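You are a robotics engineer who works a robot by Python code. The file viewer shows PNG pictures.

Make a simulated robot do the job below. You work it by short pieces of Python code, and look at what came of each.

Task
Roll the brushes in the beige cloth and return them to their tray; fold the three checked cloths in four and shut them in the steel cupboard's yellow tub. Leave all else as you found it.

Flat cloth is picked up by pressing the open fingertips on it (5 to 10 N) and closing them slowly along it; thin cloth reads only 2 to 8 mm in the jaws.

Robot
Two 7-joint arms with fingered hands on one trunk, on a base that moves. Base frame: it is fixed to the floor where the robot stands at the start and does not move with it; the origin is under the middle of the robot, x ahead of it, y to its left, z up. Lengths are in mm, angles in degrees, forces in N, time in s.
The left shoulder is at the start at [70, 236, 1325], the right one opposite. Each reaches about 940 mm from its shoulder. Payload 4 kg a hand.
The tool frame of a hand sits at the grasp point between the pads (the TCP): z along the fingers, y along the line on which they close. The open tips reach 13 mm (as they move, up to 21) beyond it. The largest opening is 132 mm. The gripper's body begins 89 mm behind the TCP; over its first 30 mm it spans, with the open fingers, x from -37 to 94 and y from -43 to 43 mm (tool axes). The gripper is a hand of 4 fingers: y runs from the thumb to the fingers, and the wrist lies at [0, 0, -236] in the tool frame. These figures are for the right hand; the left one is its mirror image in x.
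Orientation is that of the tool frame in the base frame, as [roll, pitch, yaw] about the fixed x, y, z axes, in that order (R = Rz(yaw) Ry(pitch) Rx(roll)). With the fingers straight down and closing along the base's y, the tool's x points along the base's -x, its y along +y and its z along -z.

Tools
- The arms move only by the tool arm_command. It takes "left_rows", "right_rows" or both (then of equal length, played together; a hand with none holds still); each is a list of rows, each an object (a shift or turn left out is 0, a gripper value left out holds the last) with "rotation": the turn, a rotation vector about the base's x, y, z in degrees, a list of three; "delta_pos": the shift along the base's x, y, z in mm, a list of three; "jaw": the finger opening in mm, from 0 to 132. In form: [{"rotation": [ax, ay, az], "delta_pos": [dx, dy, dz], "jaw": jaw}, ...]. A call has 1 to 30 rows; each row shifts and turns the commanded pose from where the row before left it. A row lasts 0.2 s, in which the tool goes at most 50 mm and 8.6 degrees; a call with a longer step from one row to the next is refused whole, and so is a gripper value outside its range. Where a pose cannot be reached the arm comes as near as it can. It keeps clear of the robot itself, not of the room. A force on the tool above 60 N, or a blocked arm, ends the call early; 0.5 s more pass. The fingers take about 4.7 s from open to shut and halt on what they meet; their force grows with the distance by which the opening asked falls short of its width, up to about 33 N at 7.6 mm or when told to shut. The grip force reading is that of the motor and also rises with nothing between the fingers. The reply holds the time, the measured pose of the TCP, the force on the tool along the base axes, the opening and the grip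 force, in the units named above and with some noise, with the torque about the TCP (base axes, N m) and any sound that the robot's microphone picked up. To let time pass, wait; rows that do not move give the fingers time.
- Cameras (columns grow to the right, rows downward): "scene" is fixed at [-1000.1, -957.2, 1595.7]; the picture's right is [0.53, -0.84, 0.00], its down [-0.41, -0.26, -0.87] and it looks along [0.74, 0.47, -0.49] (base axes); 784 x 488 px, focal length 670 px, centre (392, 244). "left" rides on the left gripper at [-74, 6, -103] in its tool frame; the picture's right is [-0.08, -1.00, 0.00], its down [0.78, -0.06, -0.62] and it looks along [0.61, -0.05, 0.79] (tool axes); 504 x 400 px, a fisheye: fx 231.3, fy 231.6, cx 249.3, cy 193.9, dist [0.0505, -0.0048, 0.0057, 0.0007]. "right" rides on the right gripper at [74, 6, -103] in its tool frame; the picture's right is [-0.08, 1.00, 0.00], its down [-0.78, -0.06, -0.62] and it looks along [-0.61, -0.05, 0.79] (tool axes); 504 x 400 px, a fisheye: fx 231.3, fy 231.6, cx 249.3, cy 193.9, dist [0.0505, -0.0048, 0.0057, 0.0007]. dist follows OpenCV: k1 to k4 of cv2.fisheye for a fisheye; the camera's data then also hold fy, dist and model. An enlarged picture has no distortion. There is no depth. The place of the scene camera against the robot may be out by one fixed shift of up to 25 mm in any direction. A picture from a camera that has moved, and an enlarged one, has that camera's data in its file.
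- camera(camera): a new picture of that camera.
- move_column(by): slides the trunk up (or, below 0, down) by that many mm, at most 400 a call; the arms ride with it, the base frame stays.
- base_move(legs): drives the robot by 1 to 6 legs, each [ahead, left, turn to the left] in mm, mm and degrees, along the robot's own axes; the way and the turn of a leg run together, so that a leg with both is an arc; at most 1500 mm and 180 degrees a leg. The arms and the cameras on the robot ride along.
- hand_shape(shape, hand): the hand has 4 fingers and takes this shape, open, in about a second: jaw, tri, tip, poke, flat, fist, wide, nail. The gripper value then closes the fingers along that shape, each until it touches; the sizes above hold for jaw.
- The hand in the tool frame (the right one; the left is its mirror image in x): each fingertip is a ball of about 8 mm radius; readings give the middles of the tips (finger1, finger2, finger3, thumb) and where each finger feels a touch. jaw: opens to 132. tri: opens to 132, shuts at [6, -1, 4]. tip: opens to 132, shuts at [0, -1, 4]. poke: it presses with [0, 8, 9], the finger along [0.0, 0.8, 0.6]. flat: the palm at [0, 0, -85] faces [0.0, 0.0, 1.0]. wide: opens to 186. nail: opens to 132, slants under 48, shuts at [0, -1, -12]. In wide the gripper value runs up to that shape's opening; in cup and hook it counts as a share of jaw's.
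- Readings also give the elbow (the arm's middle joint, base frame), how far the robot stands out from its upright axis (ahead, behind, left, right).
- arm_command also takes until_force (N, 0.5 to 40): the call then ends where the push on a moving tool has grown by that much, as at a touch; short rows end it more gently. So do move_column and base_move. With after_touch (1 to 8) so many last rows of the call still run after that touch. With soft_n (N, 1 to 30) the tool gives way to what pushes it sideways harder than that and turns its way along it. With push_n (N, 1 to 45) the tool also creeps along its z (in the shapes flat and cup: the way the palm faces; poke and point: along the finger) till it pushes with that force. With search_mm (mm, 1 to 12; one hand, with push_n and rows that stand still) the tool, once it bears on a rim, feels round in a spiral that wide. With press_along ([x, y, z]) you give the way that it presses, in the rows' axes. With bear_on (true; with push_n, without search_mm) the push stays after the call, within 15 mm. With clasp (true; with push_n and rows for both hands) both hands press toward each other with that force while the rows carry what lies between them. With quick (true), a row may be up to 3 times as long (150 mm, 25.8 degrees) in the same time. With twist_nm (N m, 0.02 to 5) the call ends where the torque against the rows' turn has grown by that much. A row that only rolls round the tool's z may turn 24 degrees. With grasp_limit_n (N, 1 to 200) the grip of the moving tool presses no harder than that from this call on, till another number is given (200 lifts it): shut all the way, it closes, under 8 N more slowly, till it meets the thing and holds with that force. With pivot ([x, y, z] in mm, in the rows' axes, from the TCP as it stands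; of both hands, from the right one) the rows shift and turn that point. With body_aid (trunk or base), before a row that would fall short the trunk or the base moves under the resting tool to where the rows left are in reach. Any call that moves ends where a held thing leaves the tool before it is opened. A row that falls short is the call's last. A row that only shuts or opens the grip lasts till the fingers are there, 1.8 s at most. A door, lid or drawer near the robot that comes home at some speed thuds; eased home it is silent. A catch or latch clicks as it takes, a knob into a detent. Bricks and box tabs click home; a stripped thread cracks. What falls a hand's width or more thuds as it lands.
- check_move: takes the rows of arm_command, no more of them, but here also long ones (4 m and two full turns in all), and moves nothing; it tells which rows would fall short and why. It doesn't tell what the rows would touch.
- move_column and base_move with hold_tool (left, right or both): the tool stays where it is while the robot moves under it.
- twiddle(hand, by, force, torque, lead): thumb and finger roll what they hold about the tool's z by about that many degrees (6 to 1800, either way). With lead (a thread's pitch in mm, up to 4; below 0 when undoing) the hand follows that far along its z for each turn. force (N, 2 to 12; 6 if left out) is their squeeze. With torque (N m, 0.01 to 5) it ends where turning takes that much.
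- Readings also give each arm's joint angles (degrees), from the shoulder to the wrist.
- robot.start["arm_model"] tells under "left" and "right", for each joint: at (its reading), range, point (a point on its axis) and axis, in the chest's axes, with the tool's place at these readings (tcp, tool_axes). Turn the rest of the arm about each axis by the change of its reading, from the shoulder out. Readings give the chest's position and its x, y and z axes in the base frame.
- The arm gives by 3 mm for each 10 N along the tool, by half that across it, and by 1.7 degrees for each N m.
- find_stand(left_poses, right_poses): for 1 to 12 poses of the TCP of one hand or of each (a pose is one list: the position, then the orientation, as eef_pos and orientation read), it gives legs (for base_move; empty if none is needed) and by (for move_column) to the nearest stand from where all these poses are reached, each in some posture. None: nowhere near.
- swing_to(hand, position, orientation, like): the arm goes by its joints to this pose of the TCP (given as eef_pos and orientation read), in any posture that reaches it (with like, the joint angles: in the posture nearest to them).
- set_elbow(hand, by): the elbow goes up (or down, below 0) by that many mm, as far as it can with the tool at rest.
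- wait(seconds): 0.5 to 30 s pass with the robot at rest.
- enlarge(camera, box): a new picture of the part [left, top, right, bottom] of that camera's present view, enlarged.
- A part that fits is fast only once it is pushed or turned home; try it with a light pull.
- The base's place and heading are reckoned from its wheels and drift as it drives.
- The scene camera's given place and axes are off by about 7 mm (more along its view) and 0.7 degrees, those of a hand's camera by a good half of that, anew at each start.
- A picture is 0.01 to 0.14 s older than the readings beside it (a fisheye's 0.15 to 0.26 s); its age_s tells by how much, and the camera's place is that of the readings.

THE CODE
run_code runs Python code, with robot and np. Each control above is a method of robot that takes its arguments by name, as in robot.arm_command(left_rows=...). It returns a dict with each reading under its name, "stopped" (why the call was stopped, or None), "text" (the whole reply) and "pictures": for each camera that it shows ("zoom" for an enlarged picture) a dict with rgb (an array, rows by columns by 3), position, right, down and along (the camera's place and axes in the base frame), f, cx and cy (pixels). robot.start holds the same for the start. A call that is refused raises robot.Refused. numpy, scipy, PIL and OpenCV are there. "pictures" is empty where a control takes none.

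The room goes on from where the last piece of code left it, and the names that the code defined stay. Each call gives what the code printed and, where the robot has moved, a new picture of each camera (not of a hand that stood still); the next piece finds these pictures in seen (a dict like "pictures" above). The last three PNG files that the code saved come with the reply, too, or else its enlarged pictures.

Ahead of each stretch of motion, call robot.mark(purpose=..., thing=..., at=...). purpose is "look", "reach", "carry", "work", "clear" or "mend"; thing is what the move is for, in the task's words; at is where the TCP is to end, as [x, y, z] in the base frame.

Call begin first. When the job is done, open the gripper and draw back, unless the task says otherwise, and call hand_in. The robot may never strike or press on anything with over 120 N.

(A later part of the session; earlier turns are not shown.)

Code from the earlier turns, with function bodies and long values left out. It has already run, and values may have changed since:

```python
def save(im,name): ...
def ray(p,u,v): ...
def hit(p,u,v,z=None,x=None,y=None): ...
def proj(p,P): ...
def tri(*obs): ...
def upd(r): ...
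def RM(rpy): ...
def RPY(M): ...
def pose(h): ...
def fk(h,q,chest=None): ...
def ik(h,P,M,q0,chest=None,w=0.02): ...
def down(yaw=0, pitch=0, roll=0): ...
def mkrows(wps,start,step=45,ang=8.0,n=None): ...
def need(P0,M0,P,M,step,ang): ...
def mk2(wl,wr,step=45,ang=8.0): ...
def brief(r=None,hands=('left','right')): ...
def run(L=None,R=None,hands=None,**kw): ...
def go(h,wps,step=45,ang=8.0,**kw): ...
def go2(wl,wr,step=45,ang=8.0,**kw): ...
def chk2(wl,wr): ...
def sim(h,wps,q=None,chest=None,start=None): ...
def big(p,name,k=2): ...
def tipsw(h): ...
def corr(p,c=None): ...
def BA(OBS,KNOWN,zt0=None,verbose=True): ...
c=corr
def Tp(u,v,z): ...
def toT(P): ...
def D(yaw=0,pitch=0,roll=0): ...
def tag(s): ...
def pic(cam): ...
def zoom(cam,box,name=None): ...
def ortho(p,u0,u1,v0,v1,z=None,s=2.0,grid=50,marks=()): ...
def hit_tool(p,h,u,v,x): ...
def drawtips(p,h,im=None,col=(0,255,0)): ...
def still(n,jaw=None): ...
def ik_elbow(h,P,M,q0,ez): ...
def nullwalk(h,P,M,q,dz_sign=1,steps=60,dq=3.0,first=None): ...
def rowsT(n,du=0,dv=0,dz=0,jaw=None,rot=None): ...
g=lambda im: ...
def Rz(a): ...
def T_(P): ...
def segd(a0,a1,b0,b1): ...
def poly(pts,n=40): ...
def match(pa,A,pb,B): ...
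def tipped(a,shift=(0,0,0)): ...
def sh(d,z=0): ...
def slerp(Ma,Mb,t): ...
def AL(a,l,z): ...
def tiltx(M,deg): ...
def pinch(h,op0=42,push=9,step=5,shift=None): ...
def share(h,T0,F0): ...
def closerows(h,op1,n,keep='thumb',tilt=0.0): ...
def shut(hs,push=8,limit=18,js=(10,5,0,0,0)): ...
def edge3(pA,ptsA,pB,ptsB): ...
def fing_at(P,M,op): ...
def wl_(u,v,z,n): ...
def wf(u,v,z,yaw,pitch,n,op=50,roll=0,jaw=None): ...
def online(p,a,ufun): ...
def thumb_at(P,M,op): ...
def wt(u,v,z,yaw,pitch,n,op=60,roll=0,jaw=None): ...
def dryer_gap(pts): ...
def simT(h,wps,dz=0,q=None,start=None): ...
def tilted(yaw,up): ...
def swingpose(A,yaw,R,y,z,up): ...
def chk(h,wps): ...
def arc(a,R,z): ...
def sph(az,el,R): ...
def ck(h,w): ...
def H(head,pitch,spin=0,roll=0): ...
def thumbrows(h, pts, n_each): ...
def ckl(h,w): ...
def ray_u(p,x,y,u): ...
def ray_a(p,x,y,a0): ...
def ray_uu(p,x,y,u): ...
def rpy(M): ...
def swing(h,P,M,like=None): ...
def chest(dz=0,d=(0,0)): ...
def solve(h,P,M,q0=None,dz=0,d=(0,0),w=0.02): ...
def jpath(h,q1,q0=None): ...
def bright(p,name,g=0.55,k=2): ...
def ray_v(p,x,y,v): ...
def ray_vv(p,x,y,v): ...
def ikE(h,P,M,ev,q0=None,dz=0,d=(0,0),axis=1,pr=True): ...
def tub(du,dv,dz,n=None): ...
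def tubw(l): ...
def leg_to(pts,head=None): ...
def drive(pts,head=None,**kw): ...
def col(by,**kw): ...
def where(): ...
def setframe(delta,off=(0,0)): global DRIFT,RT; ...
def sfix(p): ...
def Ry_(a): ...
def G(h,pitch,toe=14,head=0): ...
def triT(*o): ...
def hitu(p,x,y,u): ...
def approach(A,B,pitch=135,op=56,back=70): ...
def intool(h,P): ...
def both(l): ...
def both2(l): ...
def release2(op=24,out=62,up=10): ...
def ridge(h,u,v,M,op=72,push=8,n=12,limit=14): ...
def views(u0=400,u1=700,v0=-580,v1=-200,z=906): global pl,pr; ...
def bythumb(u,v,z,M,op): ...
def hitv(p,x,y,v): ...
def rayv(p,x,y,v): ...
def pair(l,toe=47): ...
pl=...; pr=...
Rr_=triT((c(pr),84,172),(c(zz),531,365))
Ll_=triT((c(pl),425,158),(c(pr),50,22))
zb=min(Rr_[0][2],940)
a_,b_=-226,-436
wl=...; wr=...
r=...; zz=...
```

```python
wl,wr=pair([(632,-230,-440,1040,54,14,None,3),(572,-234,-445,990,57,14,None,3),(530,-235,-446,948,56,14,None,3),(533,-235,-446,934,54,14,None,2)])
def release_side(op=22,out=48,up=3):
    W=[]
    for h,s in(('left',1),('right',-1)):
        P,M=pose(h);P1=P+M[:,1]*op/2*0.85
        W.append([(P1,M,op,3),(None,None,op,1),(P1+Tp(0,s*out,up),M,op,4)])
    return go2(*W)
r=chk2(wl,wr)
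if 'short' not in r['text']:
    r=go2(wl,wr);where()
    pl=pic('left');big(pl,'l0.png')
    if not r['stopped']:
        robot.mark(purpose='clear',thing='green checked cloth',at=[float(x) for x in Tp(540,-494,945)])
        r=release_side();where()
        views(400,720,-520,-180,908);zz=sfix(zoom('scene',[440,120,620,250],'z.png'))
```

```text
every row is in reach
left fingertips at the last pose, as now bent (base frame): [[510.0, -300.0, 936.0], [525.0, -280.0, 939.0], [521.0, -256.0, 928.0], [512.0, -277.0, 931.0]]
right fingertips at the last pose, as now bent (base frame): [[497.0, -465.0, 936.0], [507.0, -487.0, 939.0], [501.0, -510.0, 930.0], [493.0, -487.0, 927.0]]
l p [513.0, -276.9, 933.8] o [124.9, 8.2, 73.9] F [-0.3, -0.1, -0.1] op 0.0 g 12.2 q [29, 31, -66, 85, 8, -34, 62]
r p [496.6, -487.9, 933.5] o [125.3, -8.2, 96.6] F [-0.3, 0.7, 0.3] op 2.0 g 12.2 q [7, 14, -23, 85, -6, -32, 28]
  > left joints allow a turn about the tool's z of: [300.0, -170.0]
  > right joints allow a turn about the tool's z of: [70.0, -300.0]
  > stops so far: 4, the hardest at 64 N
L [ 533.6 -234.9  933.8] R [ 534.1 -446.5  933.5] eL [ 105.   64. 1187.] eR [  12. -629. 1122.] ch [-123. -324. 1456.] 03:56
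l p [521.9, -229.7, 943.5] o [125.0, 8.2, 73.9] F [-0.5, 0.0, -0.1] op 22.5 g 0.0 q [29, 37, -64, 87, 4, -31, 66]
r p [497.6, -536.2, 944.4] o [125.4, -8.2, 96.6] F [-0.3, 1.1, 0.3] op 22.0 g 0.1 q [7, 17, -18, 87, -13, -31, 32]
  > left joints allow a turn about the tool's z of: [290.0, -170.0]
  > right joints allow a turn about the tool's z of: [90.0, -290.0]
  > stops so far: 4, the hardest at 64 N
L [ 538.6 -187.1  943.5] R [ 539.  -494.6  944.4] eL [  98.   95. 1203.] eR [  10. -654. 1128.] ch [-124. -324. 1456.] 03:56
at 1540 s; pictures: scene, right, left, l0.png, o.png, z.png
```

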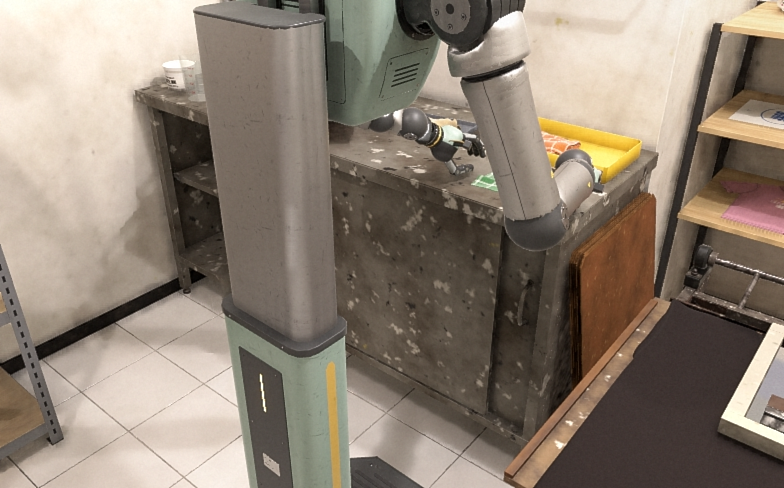

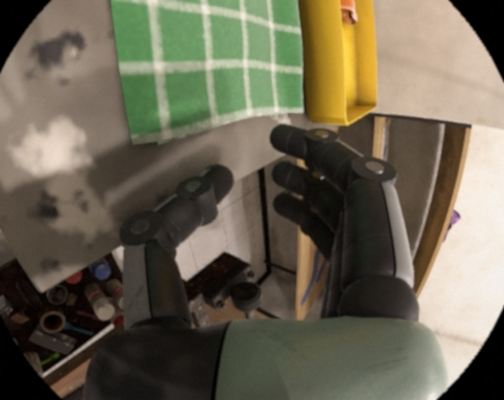

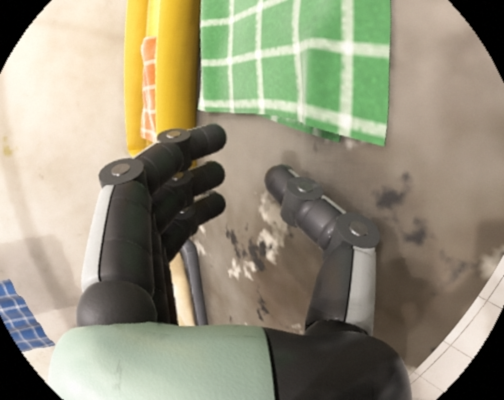

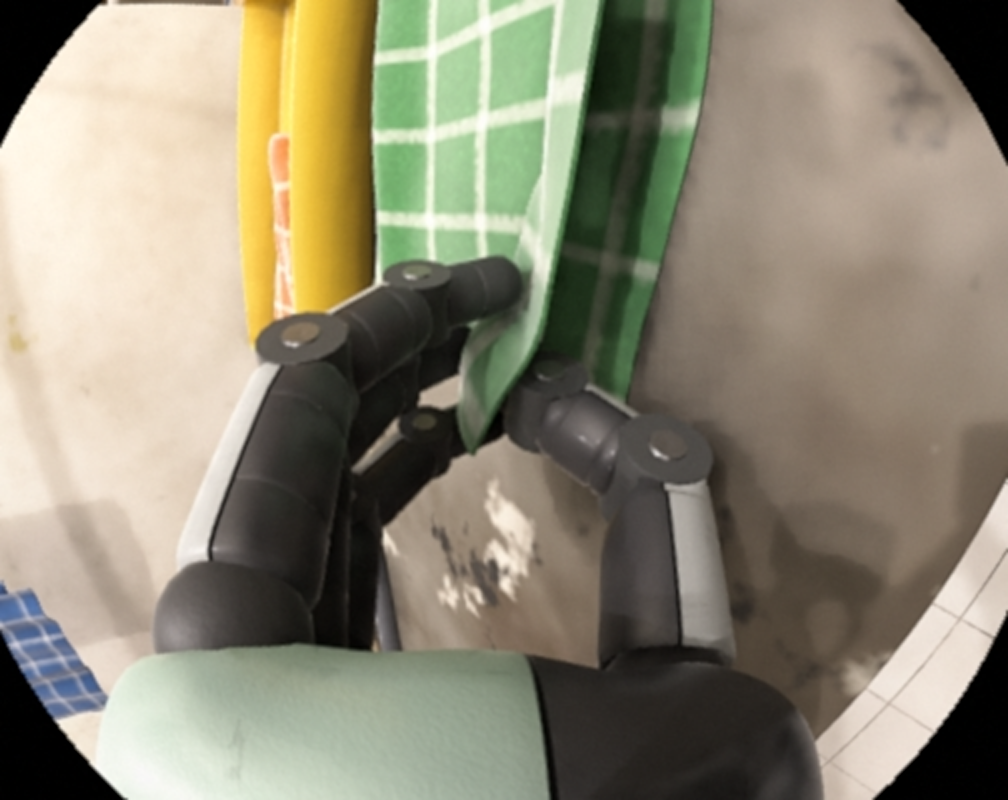

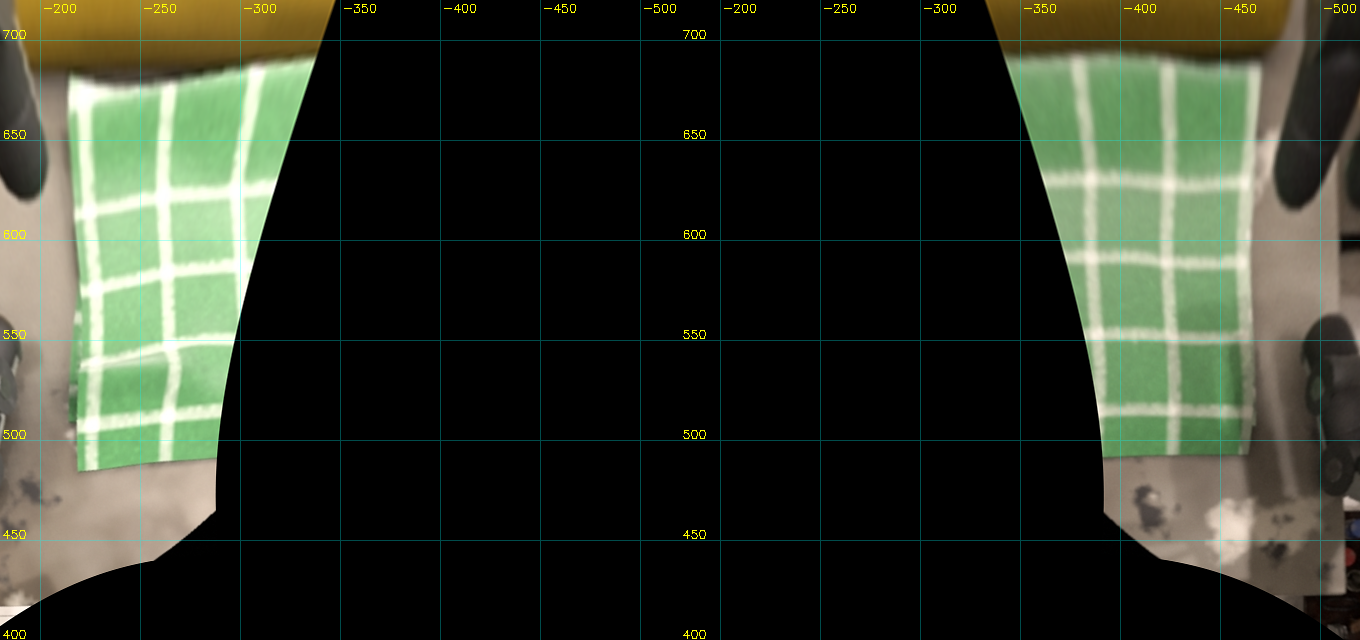

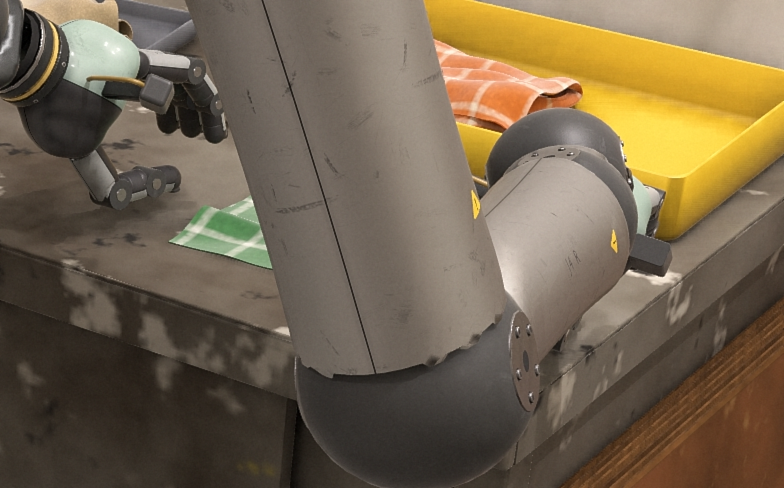

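```python
robot.mark(purpose='reach',thing='green checked cloth',at=[float(x) for x in Tp(590,-341,917)])
wl=[(Tp(500,-170,1000),G('left',56,22),30),(Tp(340,-120,1030),G('left',62,50),50)]
wr=[(Tp(520,-470,1010),G('right',40,10,20),60),(Tp(465,-341,1000),G('right',3,0,88),110)]
r=chk2(wl,wr);simT('right',wr)
if 'short' not in r['text']:
    r=go2(wl,wr);where()
    r=drive([(-10,-300)]);where()
    views(400,720,-520,-180,908)
```

```text
every row is in reach
left fingertips at the last pose, as now bent (base frame): [[325.0, -165.0, 1054.0], [341.0, -151.0, 1046.0], [357.0, -138.0, 1037.0], [321.0, -148.0, 1011.0]]
right fingertips at the last pose, as now bent (base frame): [[415.0, -356.0, 996.0], [438.0, -358.0, 996.0], [461.0, -361.0, 996.0], [434.0, -397.0, 996.0]]
[ 520. -470. 1010.] [ 20.  20. -12.  90. -57. -45.  52.] 0.1 0.0 elbow [  84. -672. 1158.] [913, 720]
[ 465. -341. 1000.] [ 71.   5. -81.  55. -82. -18.  48.] 0.0 0.0 elbow [ 274. -562. 1346.] [792, 529]
l p [330.4, -145.3, 1030.3] o [108.9, 21.1, 39.3] F [-0.1, 0.1, 0.3] op 49.8 g 0.0 q [11, 72, -63, 109, 10, 19, 69]
r p [436.2, -376.1, 999.9] o [177.1, -0.1, 173.2] F [0.2, 0.4, -0.9] op 110.2 g 0.0 q [69, 5, -76, 54, -84, -22, 46]
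  > left joints allow a turn about the tool's z of: [240.0, -130.0]
  > right joints allow a turn about the tool's z of: [120.0, -260.0]
  > stops so far: 4, the hardest at 64 N
L [ 341.  -118.3 1030.3] R [ 465.  -339.9  999.9] eL [ -16.  233. 1330.] eR [ 269. -562. 1338.] ch [-123. -321. 1457.] 03:57
l p [450.9, -130.9, 1030.3] o [108.9, 21.2, 39.4] F [-0.1, 0.3, -0.1] op 49.8 g 0.1 q [11, 72, -63, 109, 10, 19, 69]
r p [557.2, -360.8, 999.7] o [177.1, -0.2, 173.3] F [0.4, 0.3, -0.5] op 110.2 g 0.2 q [69, 5, -76, 54, -84, -22, 47]
  > stops so far: 4, the hardest at 64 N
base T [ -11.  -303.3] -4.7 chest [  -3.3 -298.6 1456.7]
L [ 459.9  -94.3 1030.3] R [ 584.3 -315.   999.7] eL [ 101.  257. 1330.] eR [ 388. -538. 1338.] ch [  -3. -299. 1457.] 03:57
at 1545 s; pictures: scene, right, left, o.png
```

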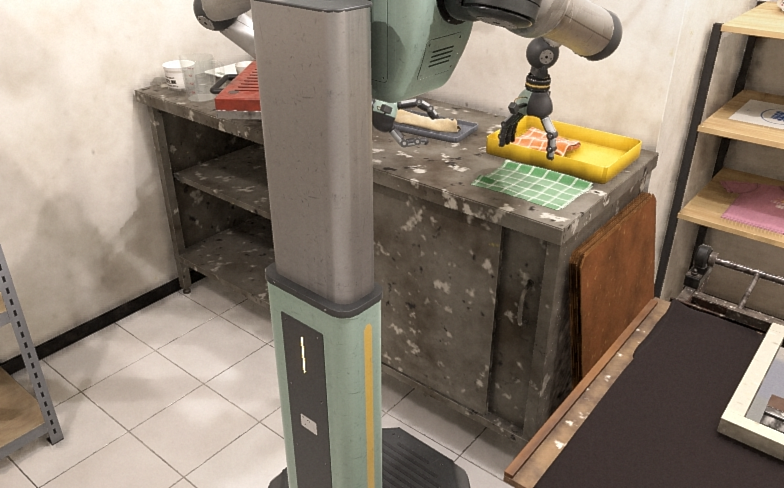

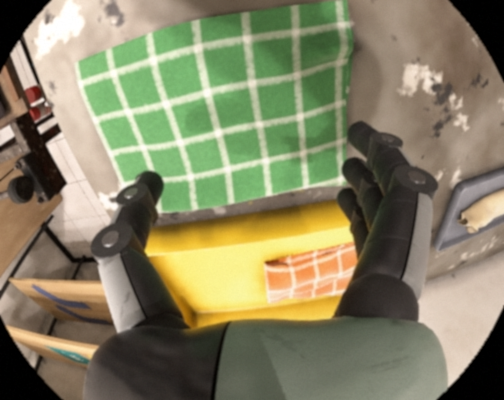

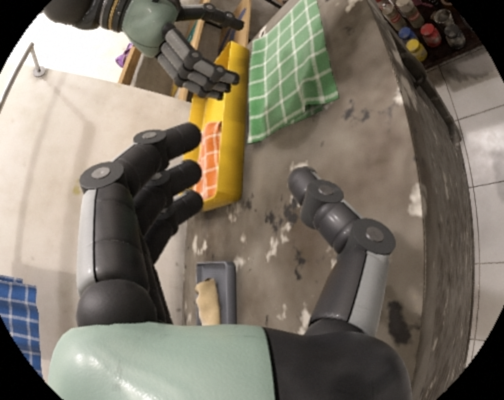

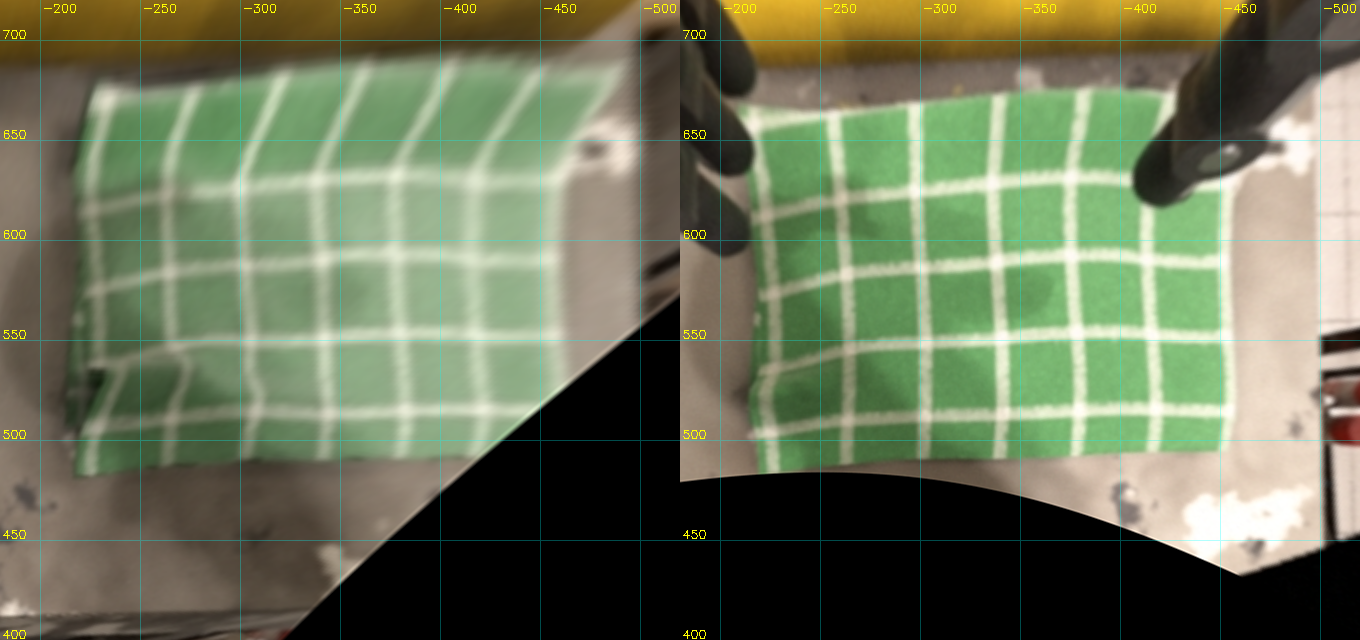

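```python
def rotpath(c0,hd0,cf,total,z=917):
    W=[(Tp(c0[0]-30,c0[1],z),G('right',0,0,hd0-0.06*total),None,3)]
    for f,u in((0.33,cf[0]+22),(0.62,cf[0]+19),(0.82,cf[0]+10),(1,cf[0])):
        W.append((Tp(u,cf[1],z),G('right',0,0,hd0-f*total),None,4))
    return W
for hd0 in (90,110):
    W=[(Tp(580,-335,930),G('right',0,0,hd0),120,3)]+rotpath((580,-335),hd0,(510,-335),92.5)
    print(ckl('right',W));simT('right',W)
```

```text
every row is in reach
[ 580. -335.  930.] [ 67.   3. -86.  47. -75. -18.  40.] 0.0 0.0 elbow [ 385. -523. 1320.] [725, 499]
[ 550. -335.  917.] [ 63.   7. -85.  56. -75. -23.  50.] 0.0 0.0 elbow [ 377. -546. 1303.] [740, 491]
[ 532. -335.  917.] [ 60.   9. -80.  61. -78. -28.  77.] 0.0 0.0 elbow [ 368. -558. 1287.] [748, 489]
[ 529. -335.  917.] [ 57.   9. -75.  61. -81. -32. 102.] 0.0 0.0 elbow [ 361. -558. 1275.] [745, 489]
[ 520. -335.  917.] [ 56.  10. -73.  63. -82. -35. 122.] 0.0 0.0 elbow [ 356. -562. 1268.] [748, 488]
[ 510. -335.  917.] [ 56.  11. -75.  66. -82. -34. 141.] 0.0 0.0 elbow [ 356. -569. 1268.] [754, 487]
every row is in reach
[ 580. -335.  930.] [ 68.   3. -90.  48. -74. -15.  22.] 0.0 0.0 elbow [ 388. -523. 1327.] [727, 499]
[ 550. -335.  917.] [ 65.   7. -89.  57. -74. -19.  32.] 0.0 0.0 elbow [ 381. -546. 1311.] [743, 491]
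[ 532. -335.  917.] [ 62.   9. -83.  62. -77. -25.  58.] 0.0 0.0 elbow [ 372. -558. 1295.] [750, 489]
[ 529. -335.  917.] [ 59.   9. -78.  62. -79. -29.  84.] 0.0 0.0 elbow [ 366. -559. 1283.] [748, 489]
[ 520. -335.  917.] [ 57.  10. -75.  64. -81. -33. 103.] 0.0 0.0 elbow [ 359. -564. 1273.] [750, 488]
[ 510. -335.  917.] [ 56.  11. -75.  66. -82. -34. 121.] 0.0 0.0 elbow [ 356. -569. 1268.] [754, 487]
at 1545 s; pictures: scene
```

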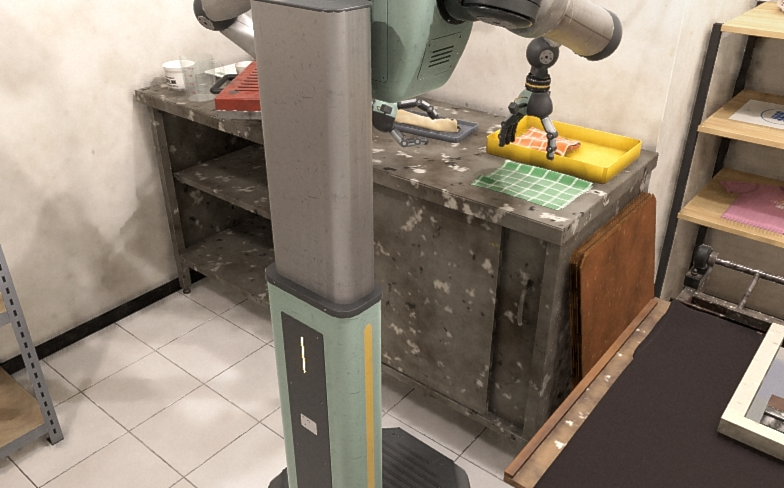

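```python
def pressturn(c0,hd0,cf,total,part=None):
    M0=G('right',0,0,hd0)
    r=go('right',[(Tp(c0[0],c0[1],930),M0,120,3)])
    r=go('right',[(Tp(c0[0],c0[1],910),M0,120,4)],until_force=3)
    z=pose('right')[0][2];print('touch',z)
    W=rotpath(c0,hd0,cf,total,z)
    r=go('right',W,push_n=6);where();return r
robot.mark(purpose='work',thing='green checked cloth',at=[float(x) for x in Tp(510,-335,917)])
r=pressturn((580,-335),92.5,(511,-335),92.5)
views(350,700,-500,-170,906);zz=sfix(zoom('scene',[440,130,620,250],'z.png'))
```

```text
r p [550.7, -381.6, 930.1] o [-179.9, 0.0, 177.8] F [0.2, 0.4, -0.8] op 121.0 g 0.1 q [68, 4, -89, 48, -74, -16, 39]
  > right joints allow a turn about the tool's z of: [270.0, -250.0]
  > stops so far: 4, the hardest at 64 N
STOPPED: stopped in row 4 (right hand): the force on the tool changed by as much as was asked; the commanded pose now lies on the row's line, as far along as the tool got
r p [551.6, -380.3, 917.5] o [179.9, 0.0, 177.8] F [0.0, -0.2, 1.7] op 120.8 g 0.0 q [67, 2, -90, 45, -73, -16, 38]
  > right joints allow a turn about the tool's z of: [260.0, -250.0]
  > stops so far: 4, the hardest at 64 N
  > stopped in row 4 (right hand): the force on the tool changed by as much as was asked; the commanded pose now lies on the row's line, as far along as the tool got
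touch 917.5
r p [482.7, -374.9, 916.4] o [179.7, 0.2, 85.9] F [-0.2, 0.1, 6.7] op 120.0 g 0.1 q [53, 10, -69, 65, -84, -39, 136]
  > right joints allow a turn about the tool's z of: [30.0, -350.0]
  > stops so far: 4, the hardest at 64 N
L [ 458.2  -94.1 1030.5] R [ 511.2 -335.   916.4] eL [ 101.  257. 1330.] eR [ 344. -566. 1256.] ch [  -6. -299. 1456.] 03:58
at 1553 s; pictures: scene, right, o.png, z.png
```

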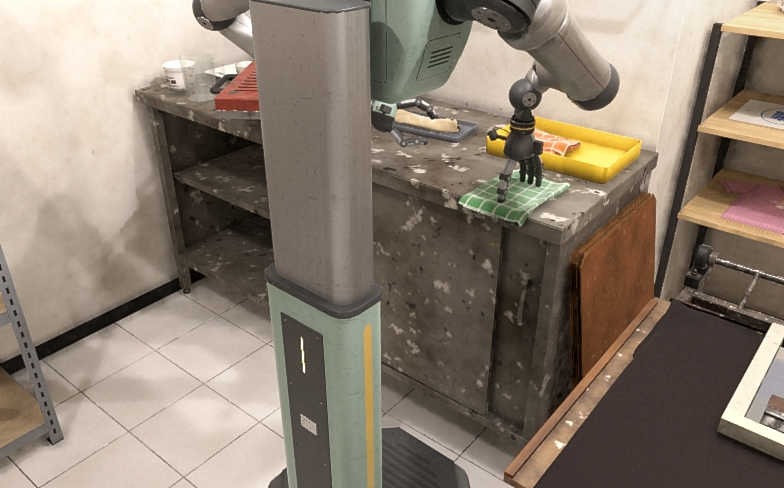

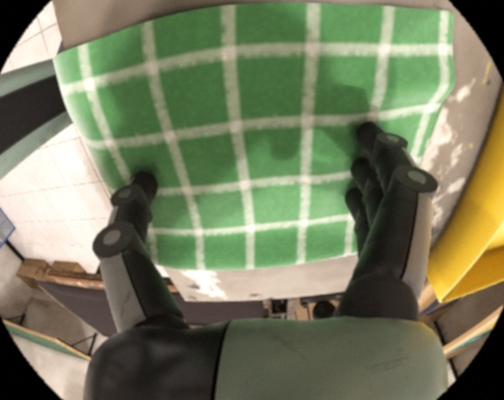

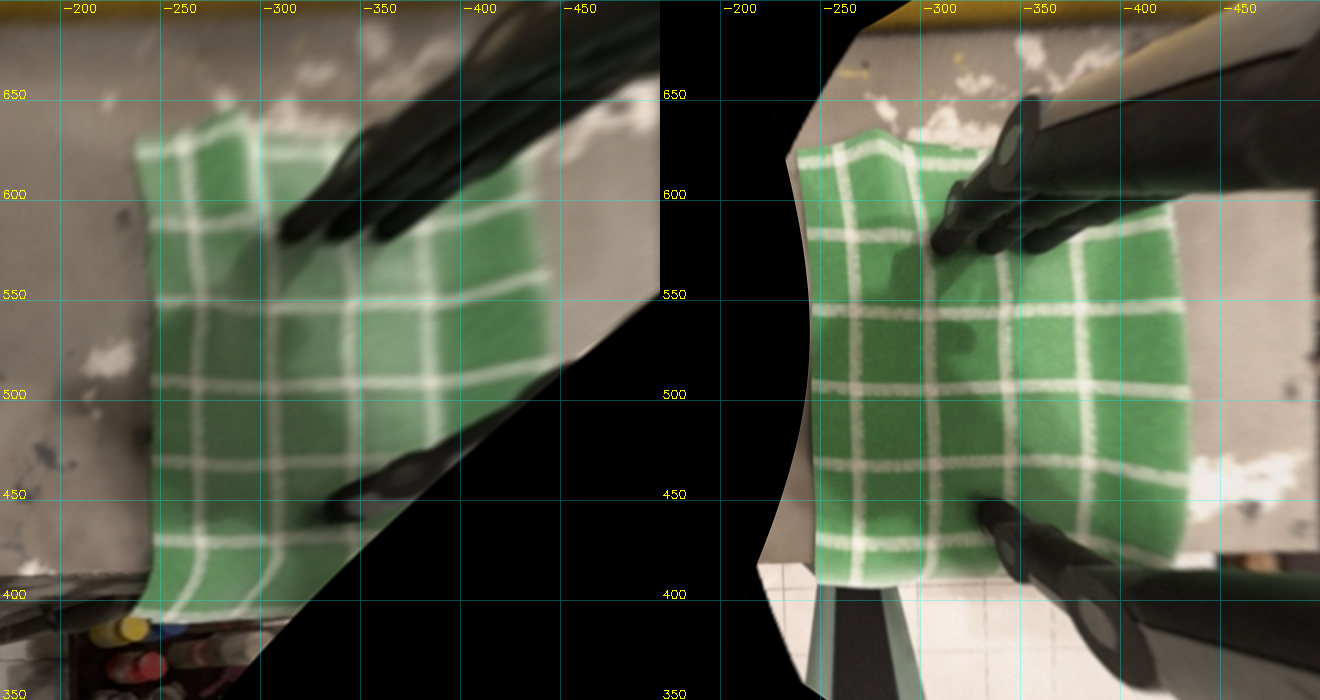

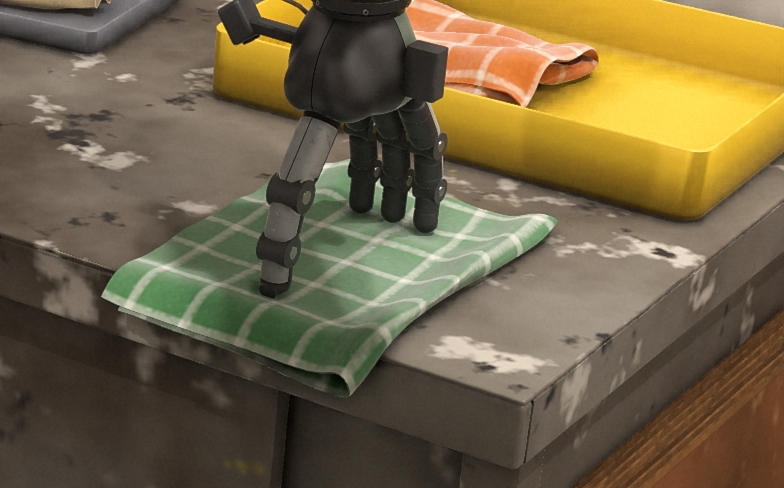

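```python
SL=G('left',55,27);SR=G('right',55,27);op=58
def thumbs(l,va,vb): return [(bythumb(u,va,z,SL,o),SL,j if j is not None else o,n) for u,z,o,j,n in l],[(bythumb(u,vb,z,SR,o),SR,j if j is not None else o,n) for u,z,o,j,n in l]
P,M=pose('right')
robot.mark(purpose='reach',thing='green checked cloth',at=[float(x) for x in bythumb(430,-404,921,SR,op)])
va,vb=-290,-404
wl=[(Tp(440,-120,1025),G('left',62,46),52,2),(Tp(400,-220,990),G('left',58,34),56),(bythumb(368,va,915,SL,op),SL,op),(bythumb(366,va,866,SL,op),SL,op,3)]
wr=[(P+[0,0,40],M,110,2),(Tp(440,-400,985),G('right',32,16),75),(bythumb(368,vb,915,SR,op),SR,op),(bythumb(366,vb,866,SR,op),SR,op,3)]
r=chk2(wl,wr);simT('left',wl);simT('right',wr)
if 'short' not in r['text']:
    r=go2(wl,wr);where();print([T_(t) for t in tipsw('left')],[T_(t) for t in tipsw('right')])
    pl=pic('left');pr=pic('right');big(pl,'l.png');big(pr,'r.png')
```

```text
every row is in reach
left fingertips at the last pose, as now bent (base frame): [[374.0, -343.0, 931.0], [384.0, -323.0, 925.0], [394.0, -304.0, 919.0], [344.0, -319.0, 871.0]]
right fingertips at the last pose, as now bent (base frame): [[387.0, -416.0, 956.0], [394.0, -437.0, 950.0], [402.0, -458.0, 943.0], [315.0, -431.0, 839.0]]
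[ 440. -120. 1025.] [  9.  71. -64. 114.  14.  10.  65.] 0.0 0.0 elbow [  97.  256. 1318.] [378, 216]
[ 400. -220.  990.] [  3.  55. -69. 121.  24. -18.  49.] 0.0 0.0 elbow [  84.  203. 1231.] [351, 337]
[ 387.5 -288.2  949. ] [  0.  38. -72. 114.  34. -28.  36.] 0.0 0.0 elbow [  72.  125. 1162.] [370, 370]
[ 385.5 -288.2  900. ] [ -0.  35. -73. 105.  33. -22.  39.] 0.0 0.0 elbow [  71.  111. 1153.] [376, 376]
[ 511.2 -335.   956.4] [ 65.  12. -85.  73. -82. -24. 147.] 0.1 0.0 elbow [ 376. -578. 1313.] [774, 497]
[ 440. -400.  985.] [ 51.  52. -93. 124. -25. -52. 117.] 0.2 0.1 elbow [ 246. -787. 1305.] [896, 641]
[ 387.5 -405.8  949. ] [  30.   54. -109.  116.   47.  -25.   56.] 0.0 0.0 elbow [ 167. -796. 1253.] [896, 707]
[ 385.5 -405.8  900. ] [  27.   49. -110.  106.   48.  -21.   60.] 0.0 0.0 elbow [ 167. -776. 1230.] [896, 707]
l p [361.2, -319.5, 900.5] o [122.2, 15.0, 62.8] F [-0.2, 0.2, 0.3] op 57.2 g 0.0 q [0, 35, -72, 105, 32, -22, 39]
r p [351.7, -435.6, 897.1] o [122.3, -15.5, 108.1] F [-0.7, 0.0, 0.6] op 57.5 g 0.1 q [23, 49, -104, 106, 45, -20, 59]
  > left joints allow a turn about the tool's z of: [240.0, -170.0]
  > right joints allow a turn about the tool's z of: [120.0, -240.0]
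  > stops so far: 4, the hardest at 64 N
L [ 385.7 -289.5  900.5] R [ 385.5 -406.   897.1] eL [  69.  109. 1155.] eR [ 152. -780. 1225.] ch [  -7. -302. 1457.] 03:58
[array([ 402.1, -312.4,  933.2]), array([ 411.4, -291.8,  928.3]), array([ 419. , -271.7,  922.3]), array([ 366.3, -290.7,  867.5])] [array([ 401.9, -383.7,  931.1]), array([ 410.8, -404.1,  924.4]), array([ 418.6, -424.5,  918.8]), array([ 365.4, -404.4,  864.9])]
at 1557 s; pictures: scene, right, left, l.png, r.png
```

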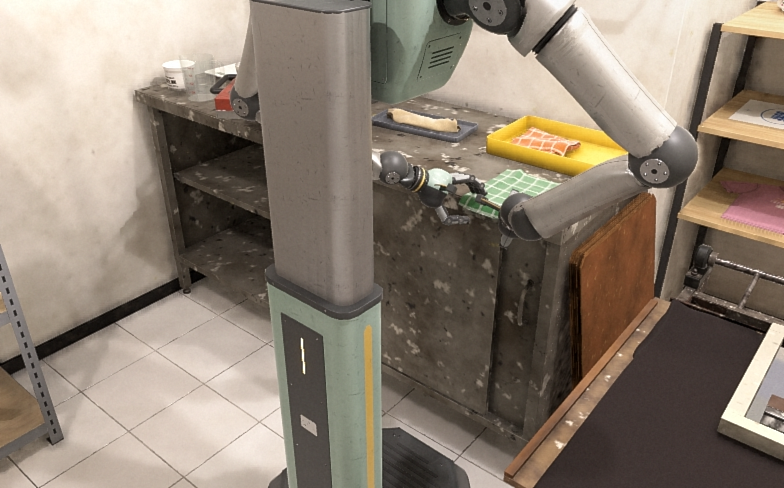

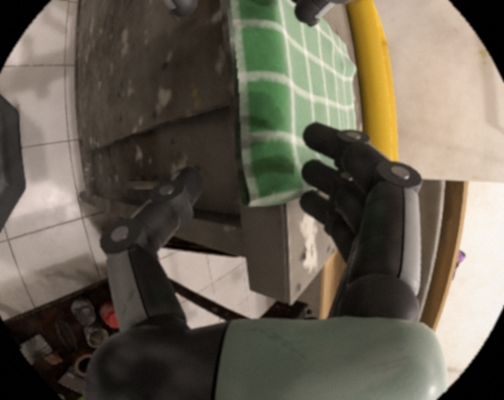

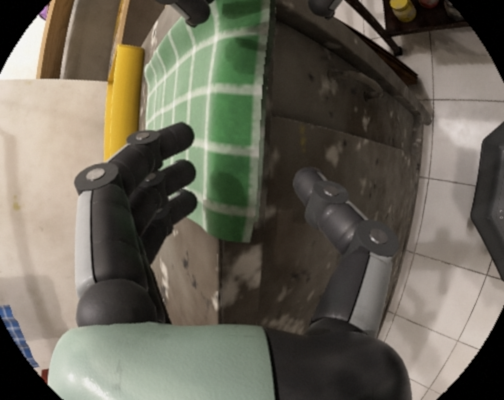

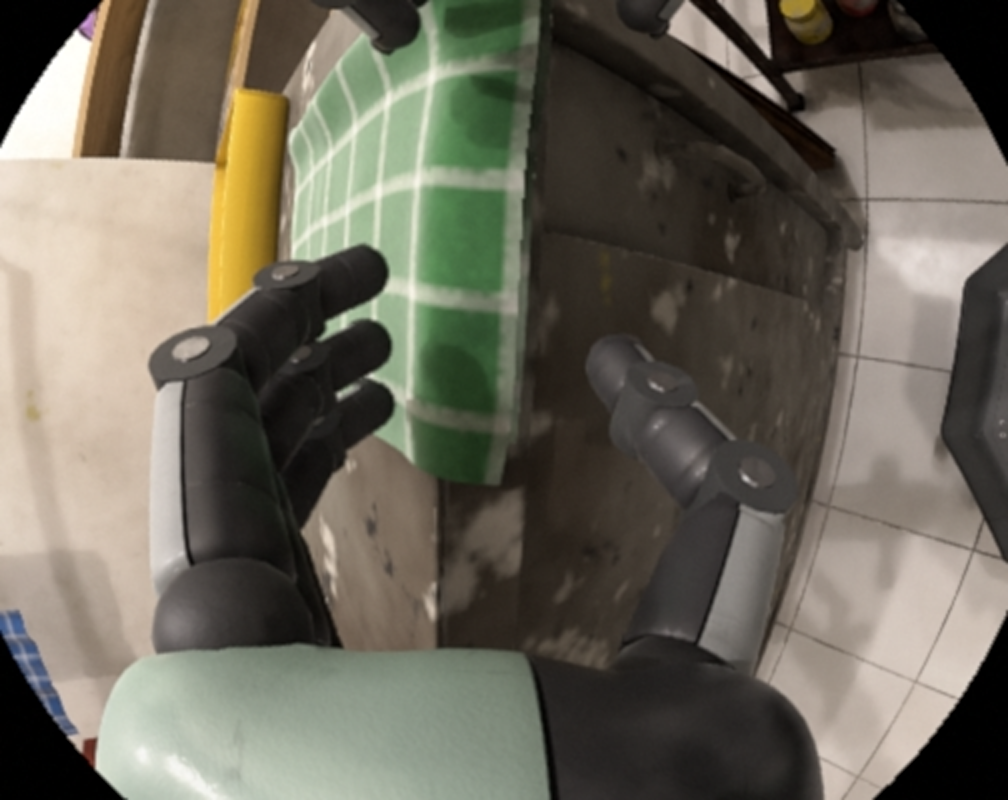

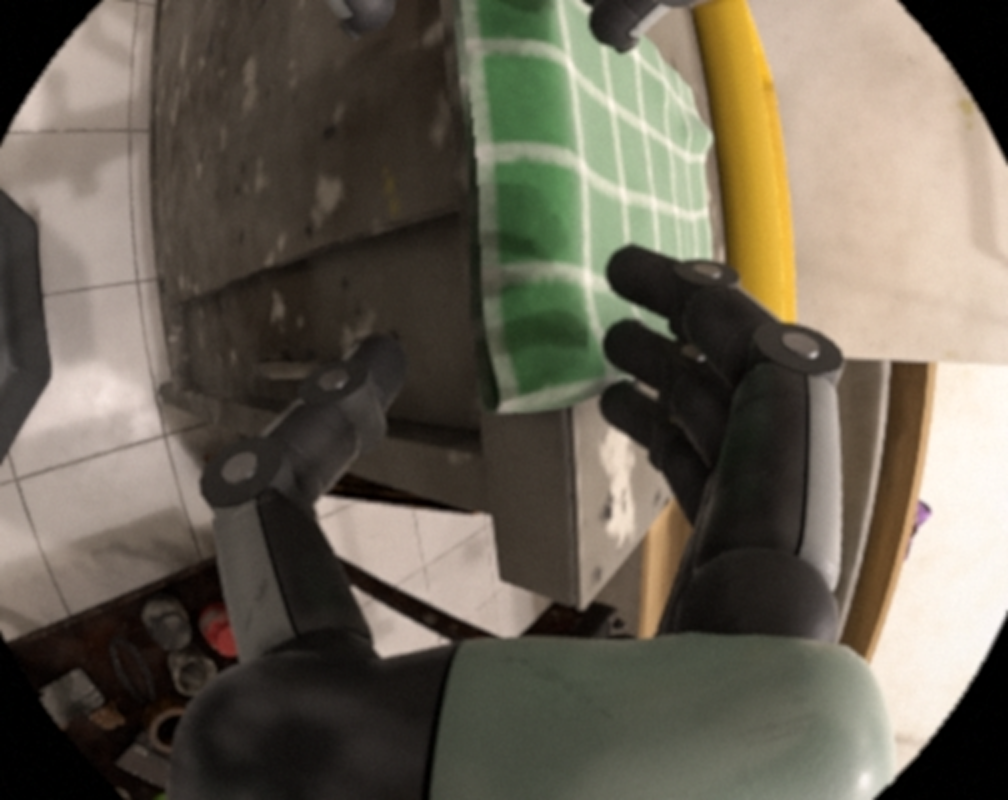

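```python
print('edge',T_(hit(c(pl),220.5,280,z=902)),T_(hit(c(pr),287,250,z=902)))
print('hem',triT((c(pl),261,90),(c(pr),238.5,77)),'lower',triT((c(pl),264,90),(c(pr),236,77)))
print('L corner top',hitu(pl,250,242,395),'lower',hitu(pl,260,220,395),'R',hitu(pr,248,206,395))
op=72
wl,wr=thumbs([(385,864,66,None,2),(407,866,op,None,4)],va,vb)
r=go2(wl,wr,until_force=3);print([T_(t) for t in tipsw('left')],[T_(t) for t in tipsw('right')])
pl=pic('left');pr=pic('right');big(pl,'l.png');big(pr,'r.png')
```

```text
edge [ 407.  -215.5  902. ] [ 413.5 -458.   902. ]
hem (array([ 394.5, -343.3,  887.2]), [0.7, 0.7]) lower (array([ 393.2, -343.3,  886.2]), [0.6, 0.6])
L corner top [ 395.  -247.1  887.6] lower [ 395.  -261.3  880.5] R [ 395.  -423.4  885.4]
STOPPED: stopped in row 6 (left hand): the force on the tool changed by as much as was asked; the commanded pose now lies on the row's line, as far along as the tool got
l p [403.4, -321.3, 905.1] o [121.9, 15.2, 62.7] F [-1.5, 0.6, 0.1] op 72.2 g 0.1 q [3, 34, -69, 103, 26, -23, 43]
r p [395.5, -439.7, 905.9] o [122.1, -15.1, 108.1] F [0.4, 0.1, -0.4] op 71.0 g 0.1 q [28, 49, -102, 105, 39, -22, 63]
  > left joints allow a turn about the tool's z of: [250.0, -170.0]
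  > right joints allow a turn about the tool's z of: [120.0, -250.0]
  > stops so far: 4, the hardest at 64 N
  > stopped in row 6 (left hand): the force on the tool changed by as much as was asked; the commanded pose now lies on the row's line, as far along as the tool got
[array([ 448.4, -310.9,  945. ]), array([ 456.5, -290.1,  938.6]), array([ 465.5, -270.1,  932.2]), array([ 404.1, -290.2,  864.9])] [array([ 449.8, -383. ,  945.6]), array([ 458.3, -404.7,  939.2]), array([ 467.5, -424.8,  933.5]), array([ 405.9, -405.8,  867.4])]
at 1559 s; pictures: scene, right, left, l.png, r.png
```

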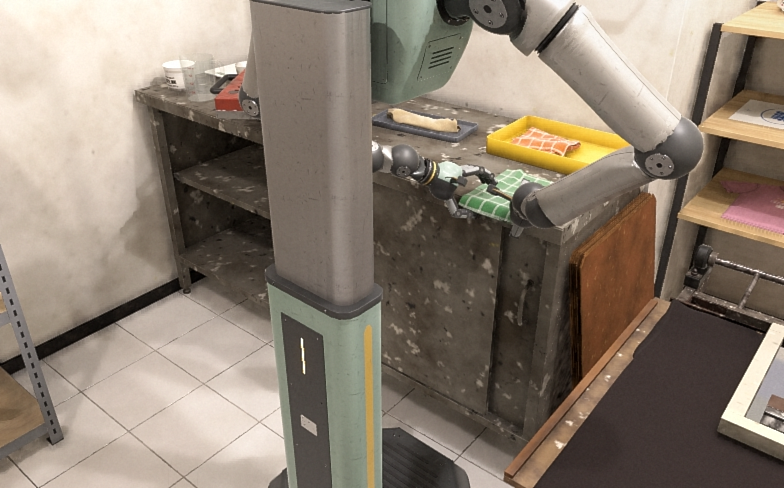

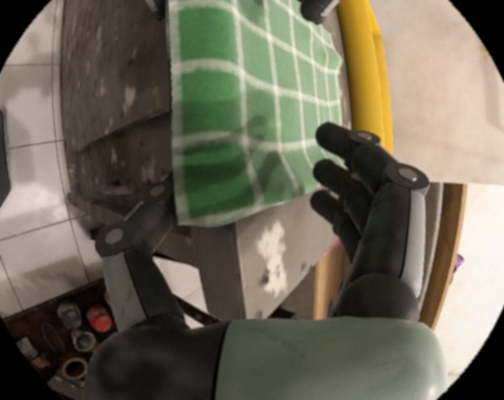

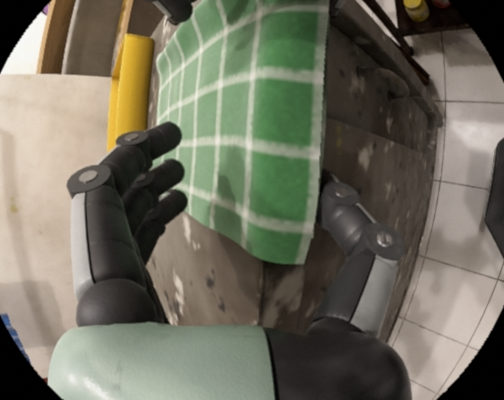

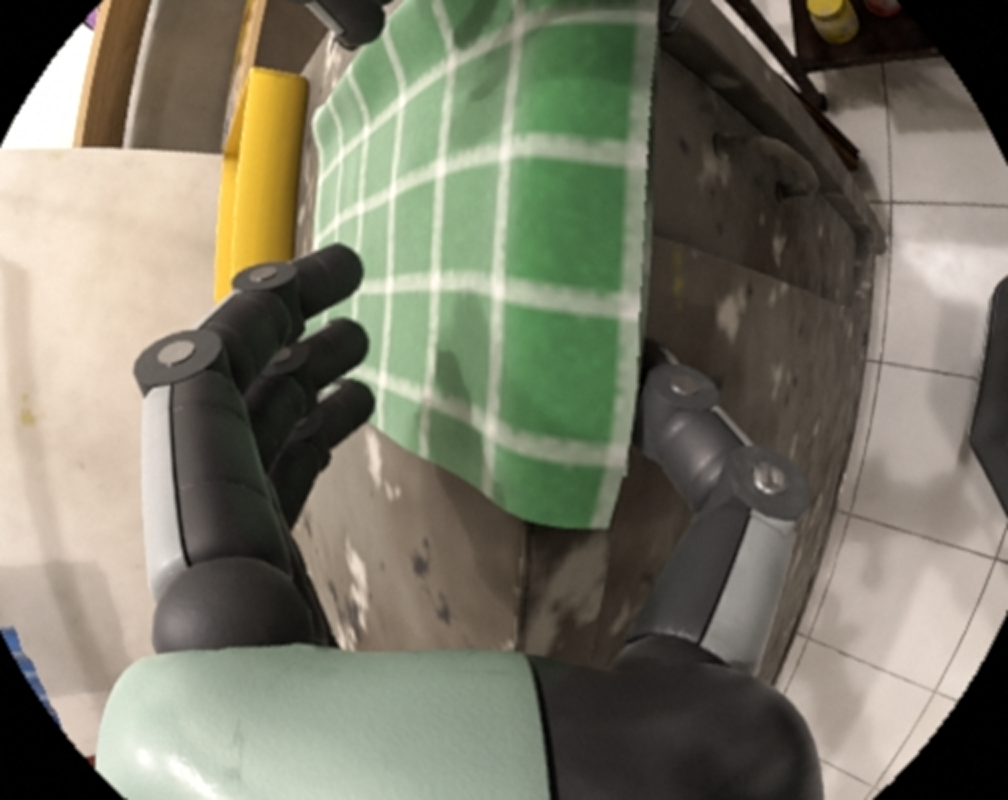

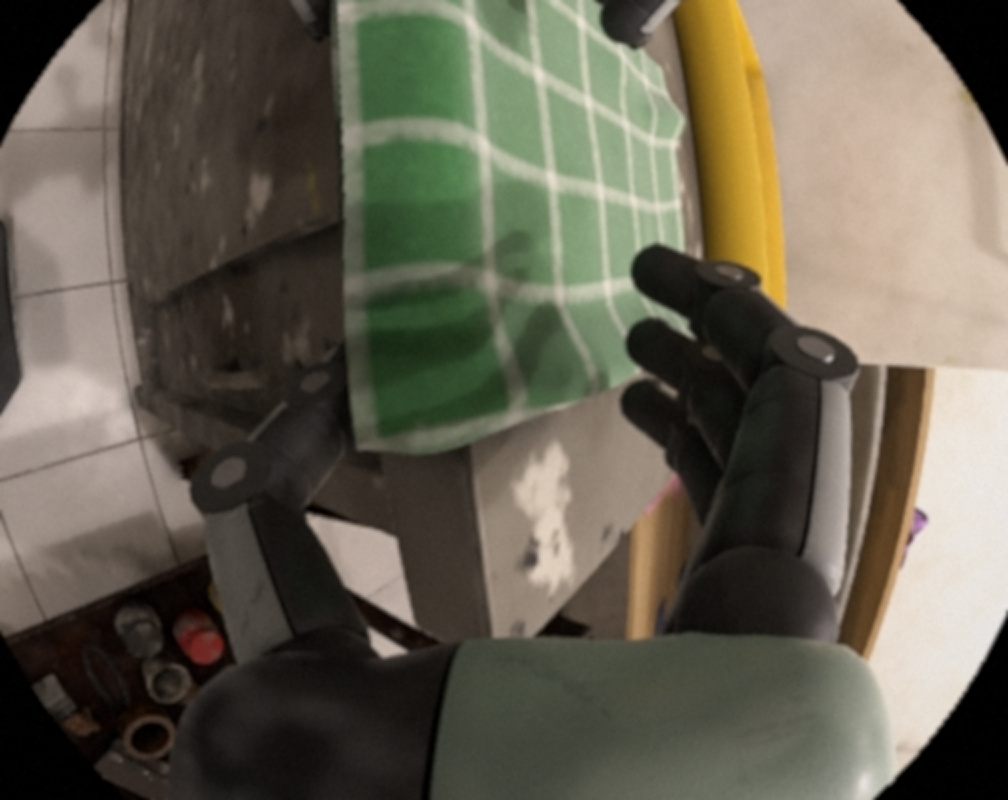

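```python
where()
import inspect
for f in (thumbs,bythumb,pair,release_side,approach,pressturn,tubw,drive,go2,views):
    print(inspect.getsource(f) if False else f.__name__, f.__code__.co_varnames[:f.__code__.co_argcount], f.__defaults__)
for h in ('left','right'):
    print(h,[np.round(T_(t)) for t in tipsw(h)])
from PIL import Image
a=pic('left');b=pic('right');s=pic('scene')
Image.fromarray(np.hstack([a['rgb'],b['rgb']])).save('h.png');Image.fromarray(s['rgb']).save('s.png')
```

```text
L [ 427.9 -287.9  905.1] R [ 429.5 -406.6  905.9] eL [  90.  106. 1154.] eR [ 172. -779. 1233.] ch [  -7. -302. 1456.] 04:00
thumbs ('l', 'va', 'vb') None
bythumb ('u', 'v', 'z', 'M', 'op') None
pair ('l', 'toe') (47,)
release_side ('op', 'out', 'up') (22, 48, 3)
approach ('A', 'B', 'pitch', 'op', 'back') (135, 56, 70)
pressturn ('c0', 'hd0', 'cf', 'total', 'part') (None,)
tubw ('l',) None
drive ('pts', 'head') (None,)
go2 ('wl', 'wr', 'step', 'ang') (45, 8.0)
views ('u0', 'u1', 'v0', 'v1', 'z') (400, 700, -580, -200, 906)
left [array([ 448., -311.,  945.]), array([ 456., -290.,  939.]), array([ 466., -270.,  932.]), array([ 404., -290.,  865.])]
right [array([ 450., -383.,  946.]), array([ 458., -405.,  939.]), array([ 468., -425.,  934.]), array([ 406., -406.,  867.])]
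at 1559 s; pictures: h.png, s.png
```

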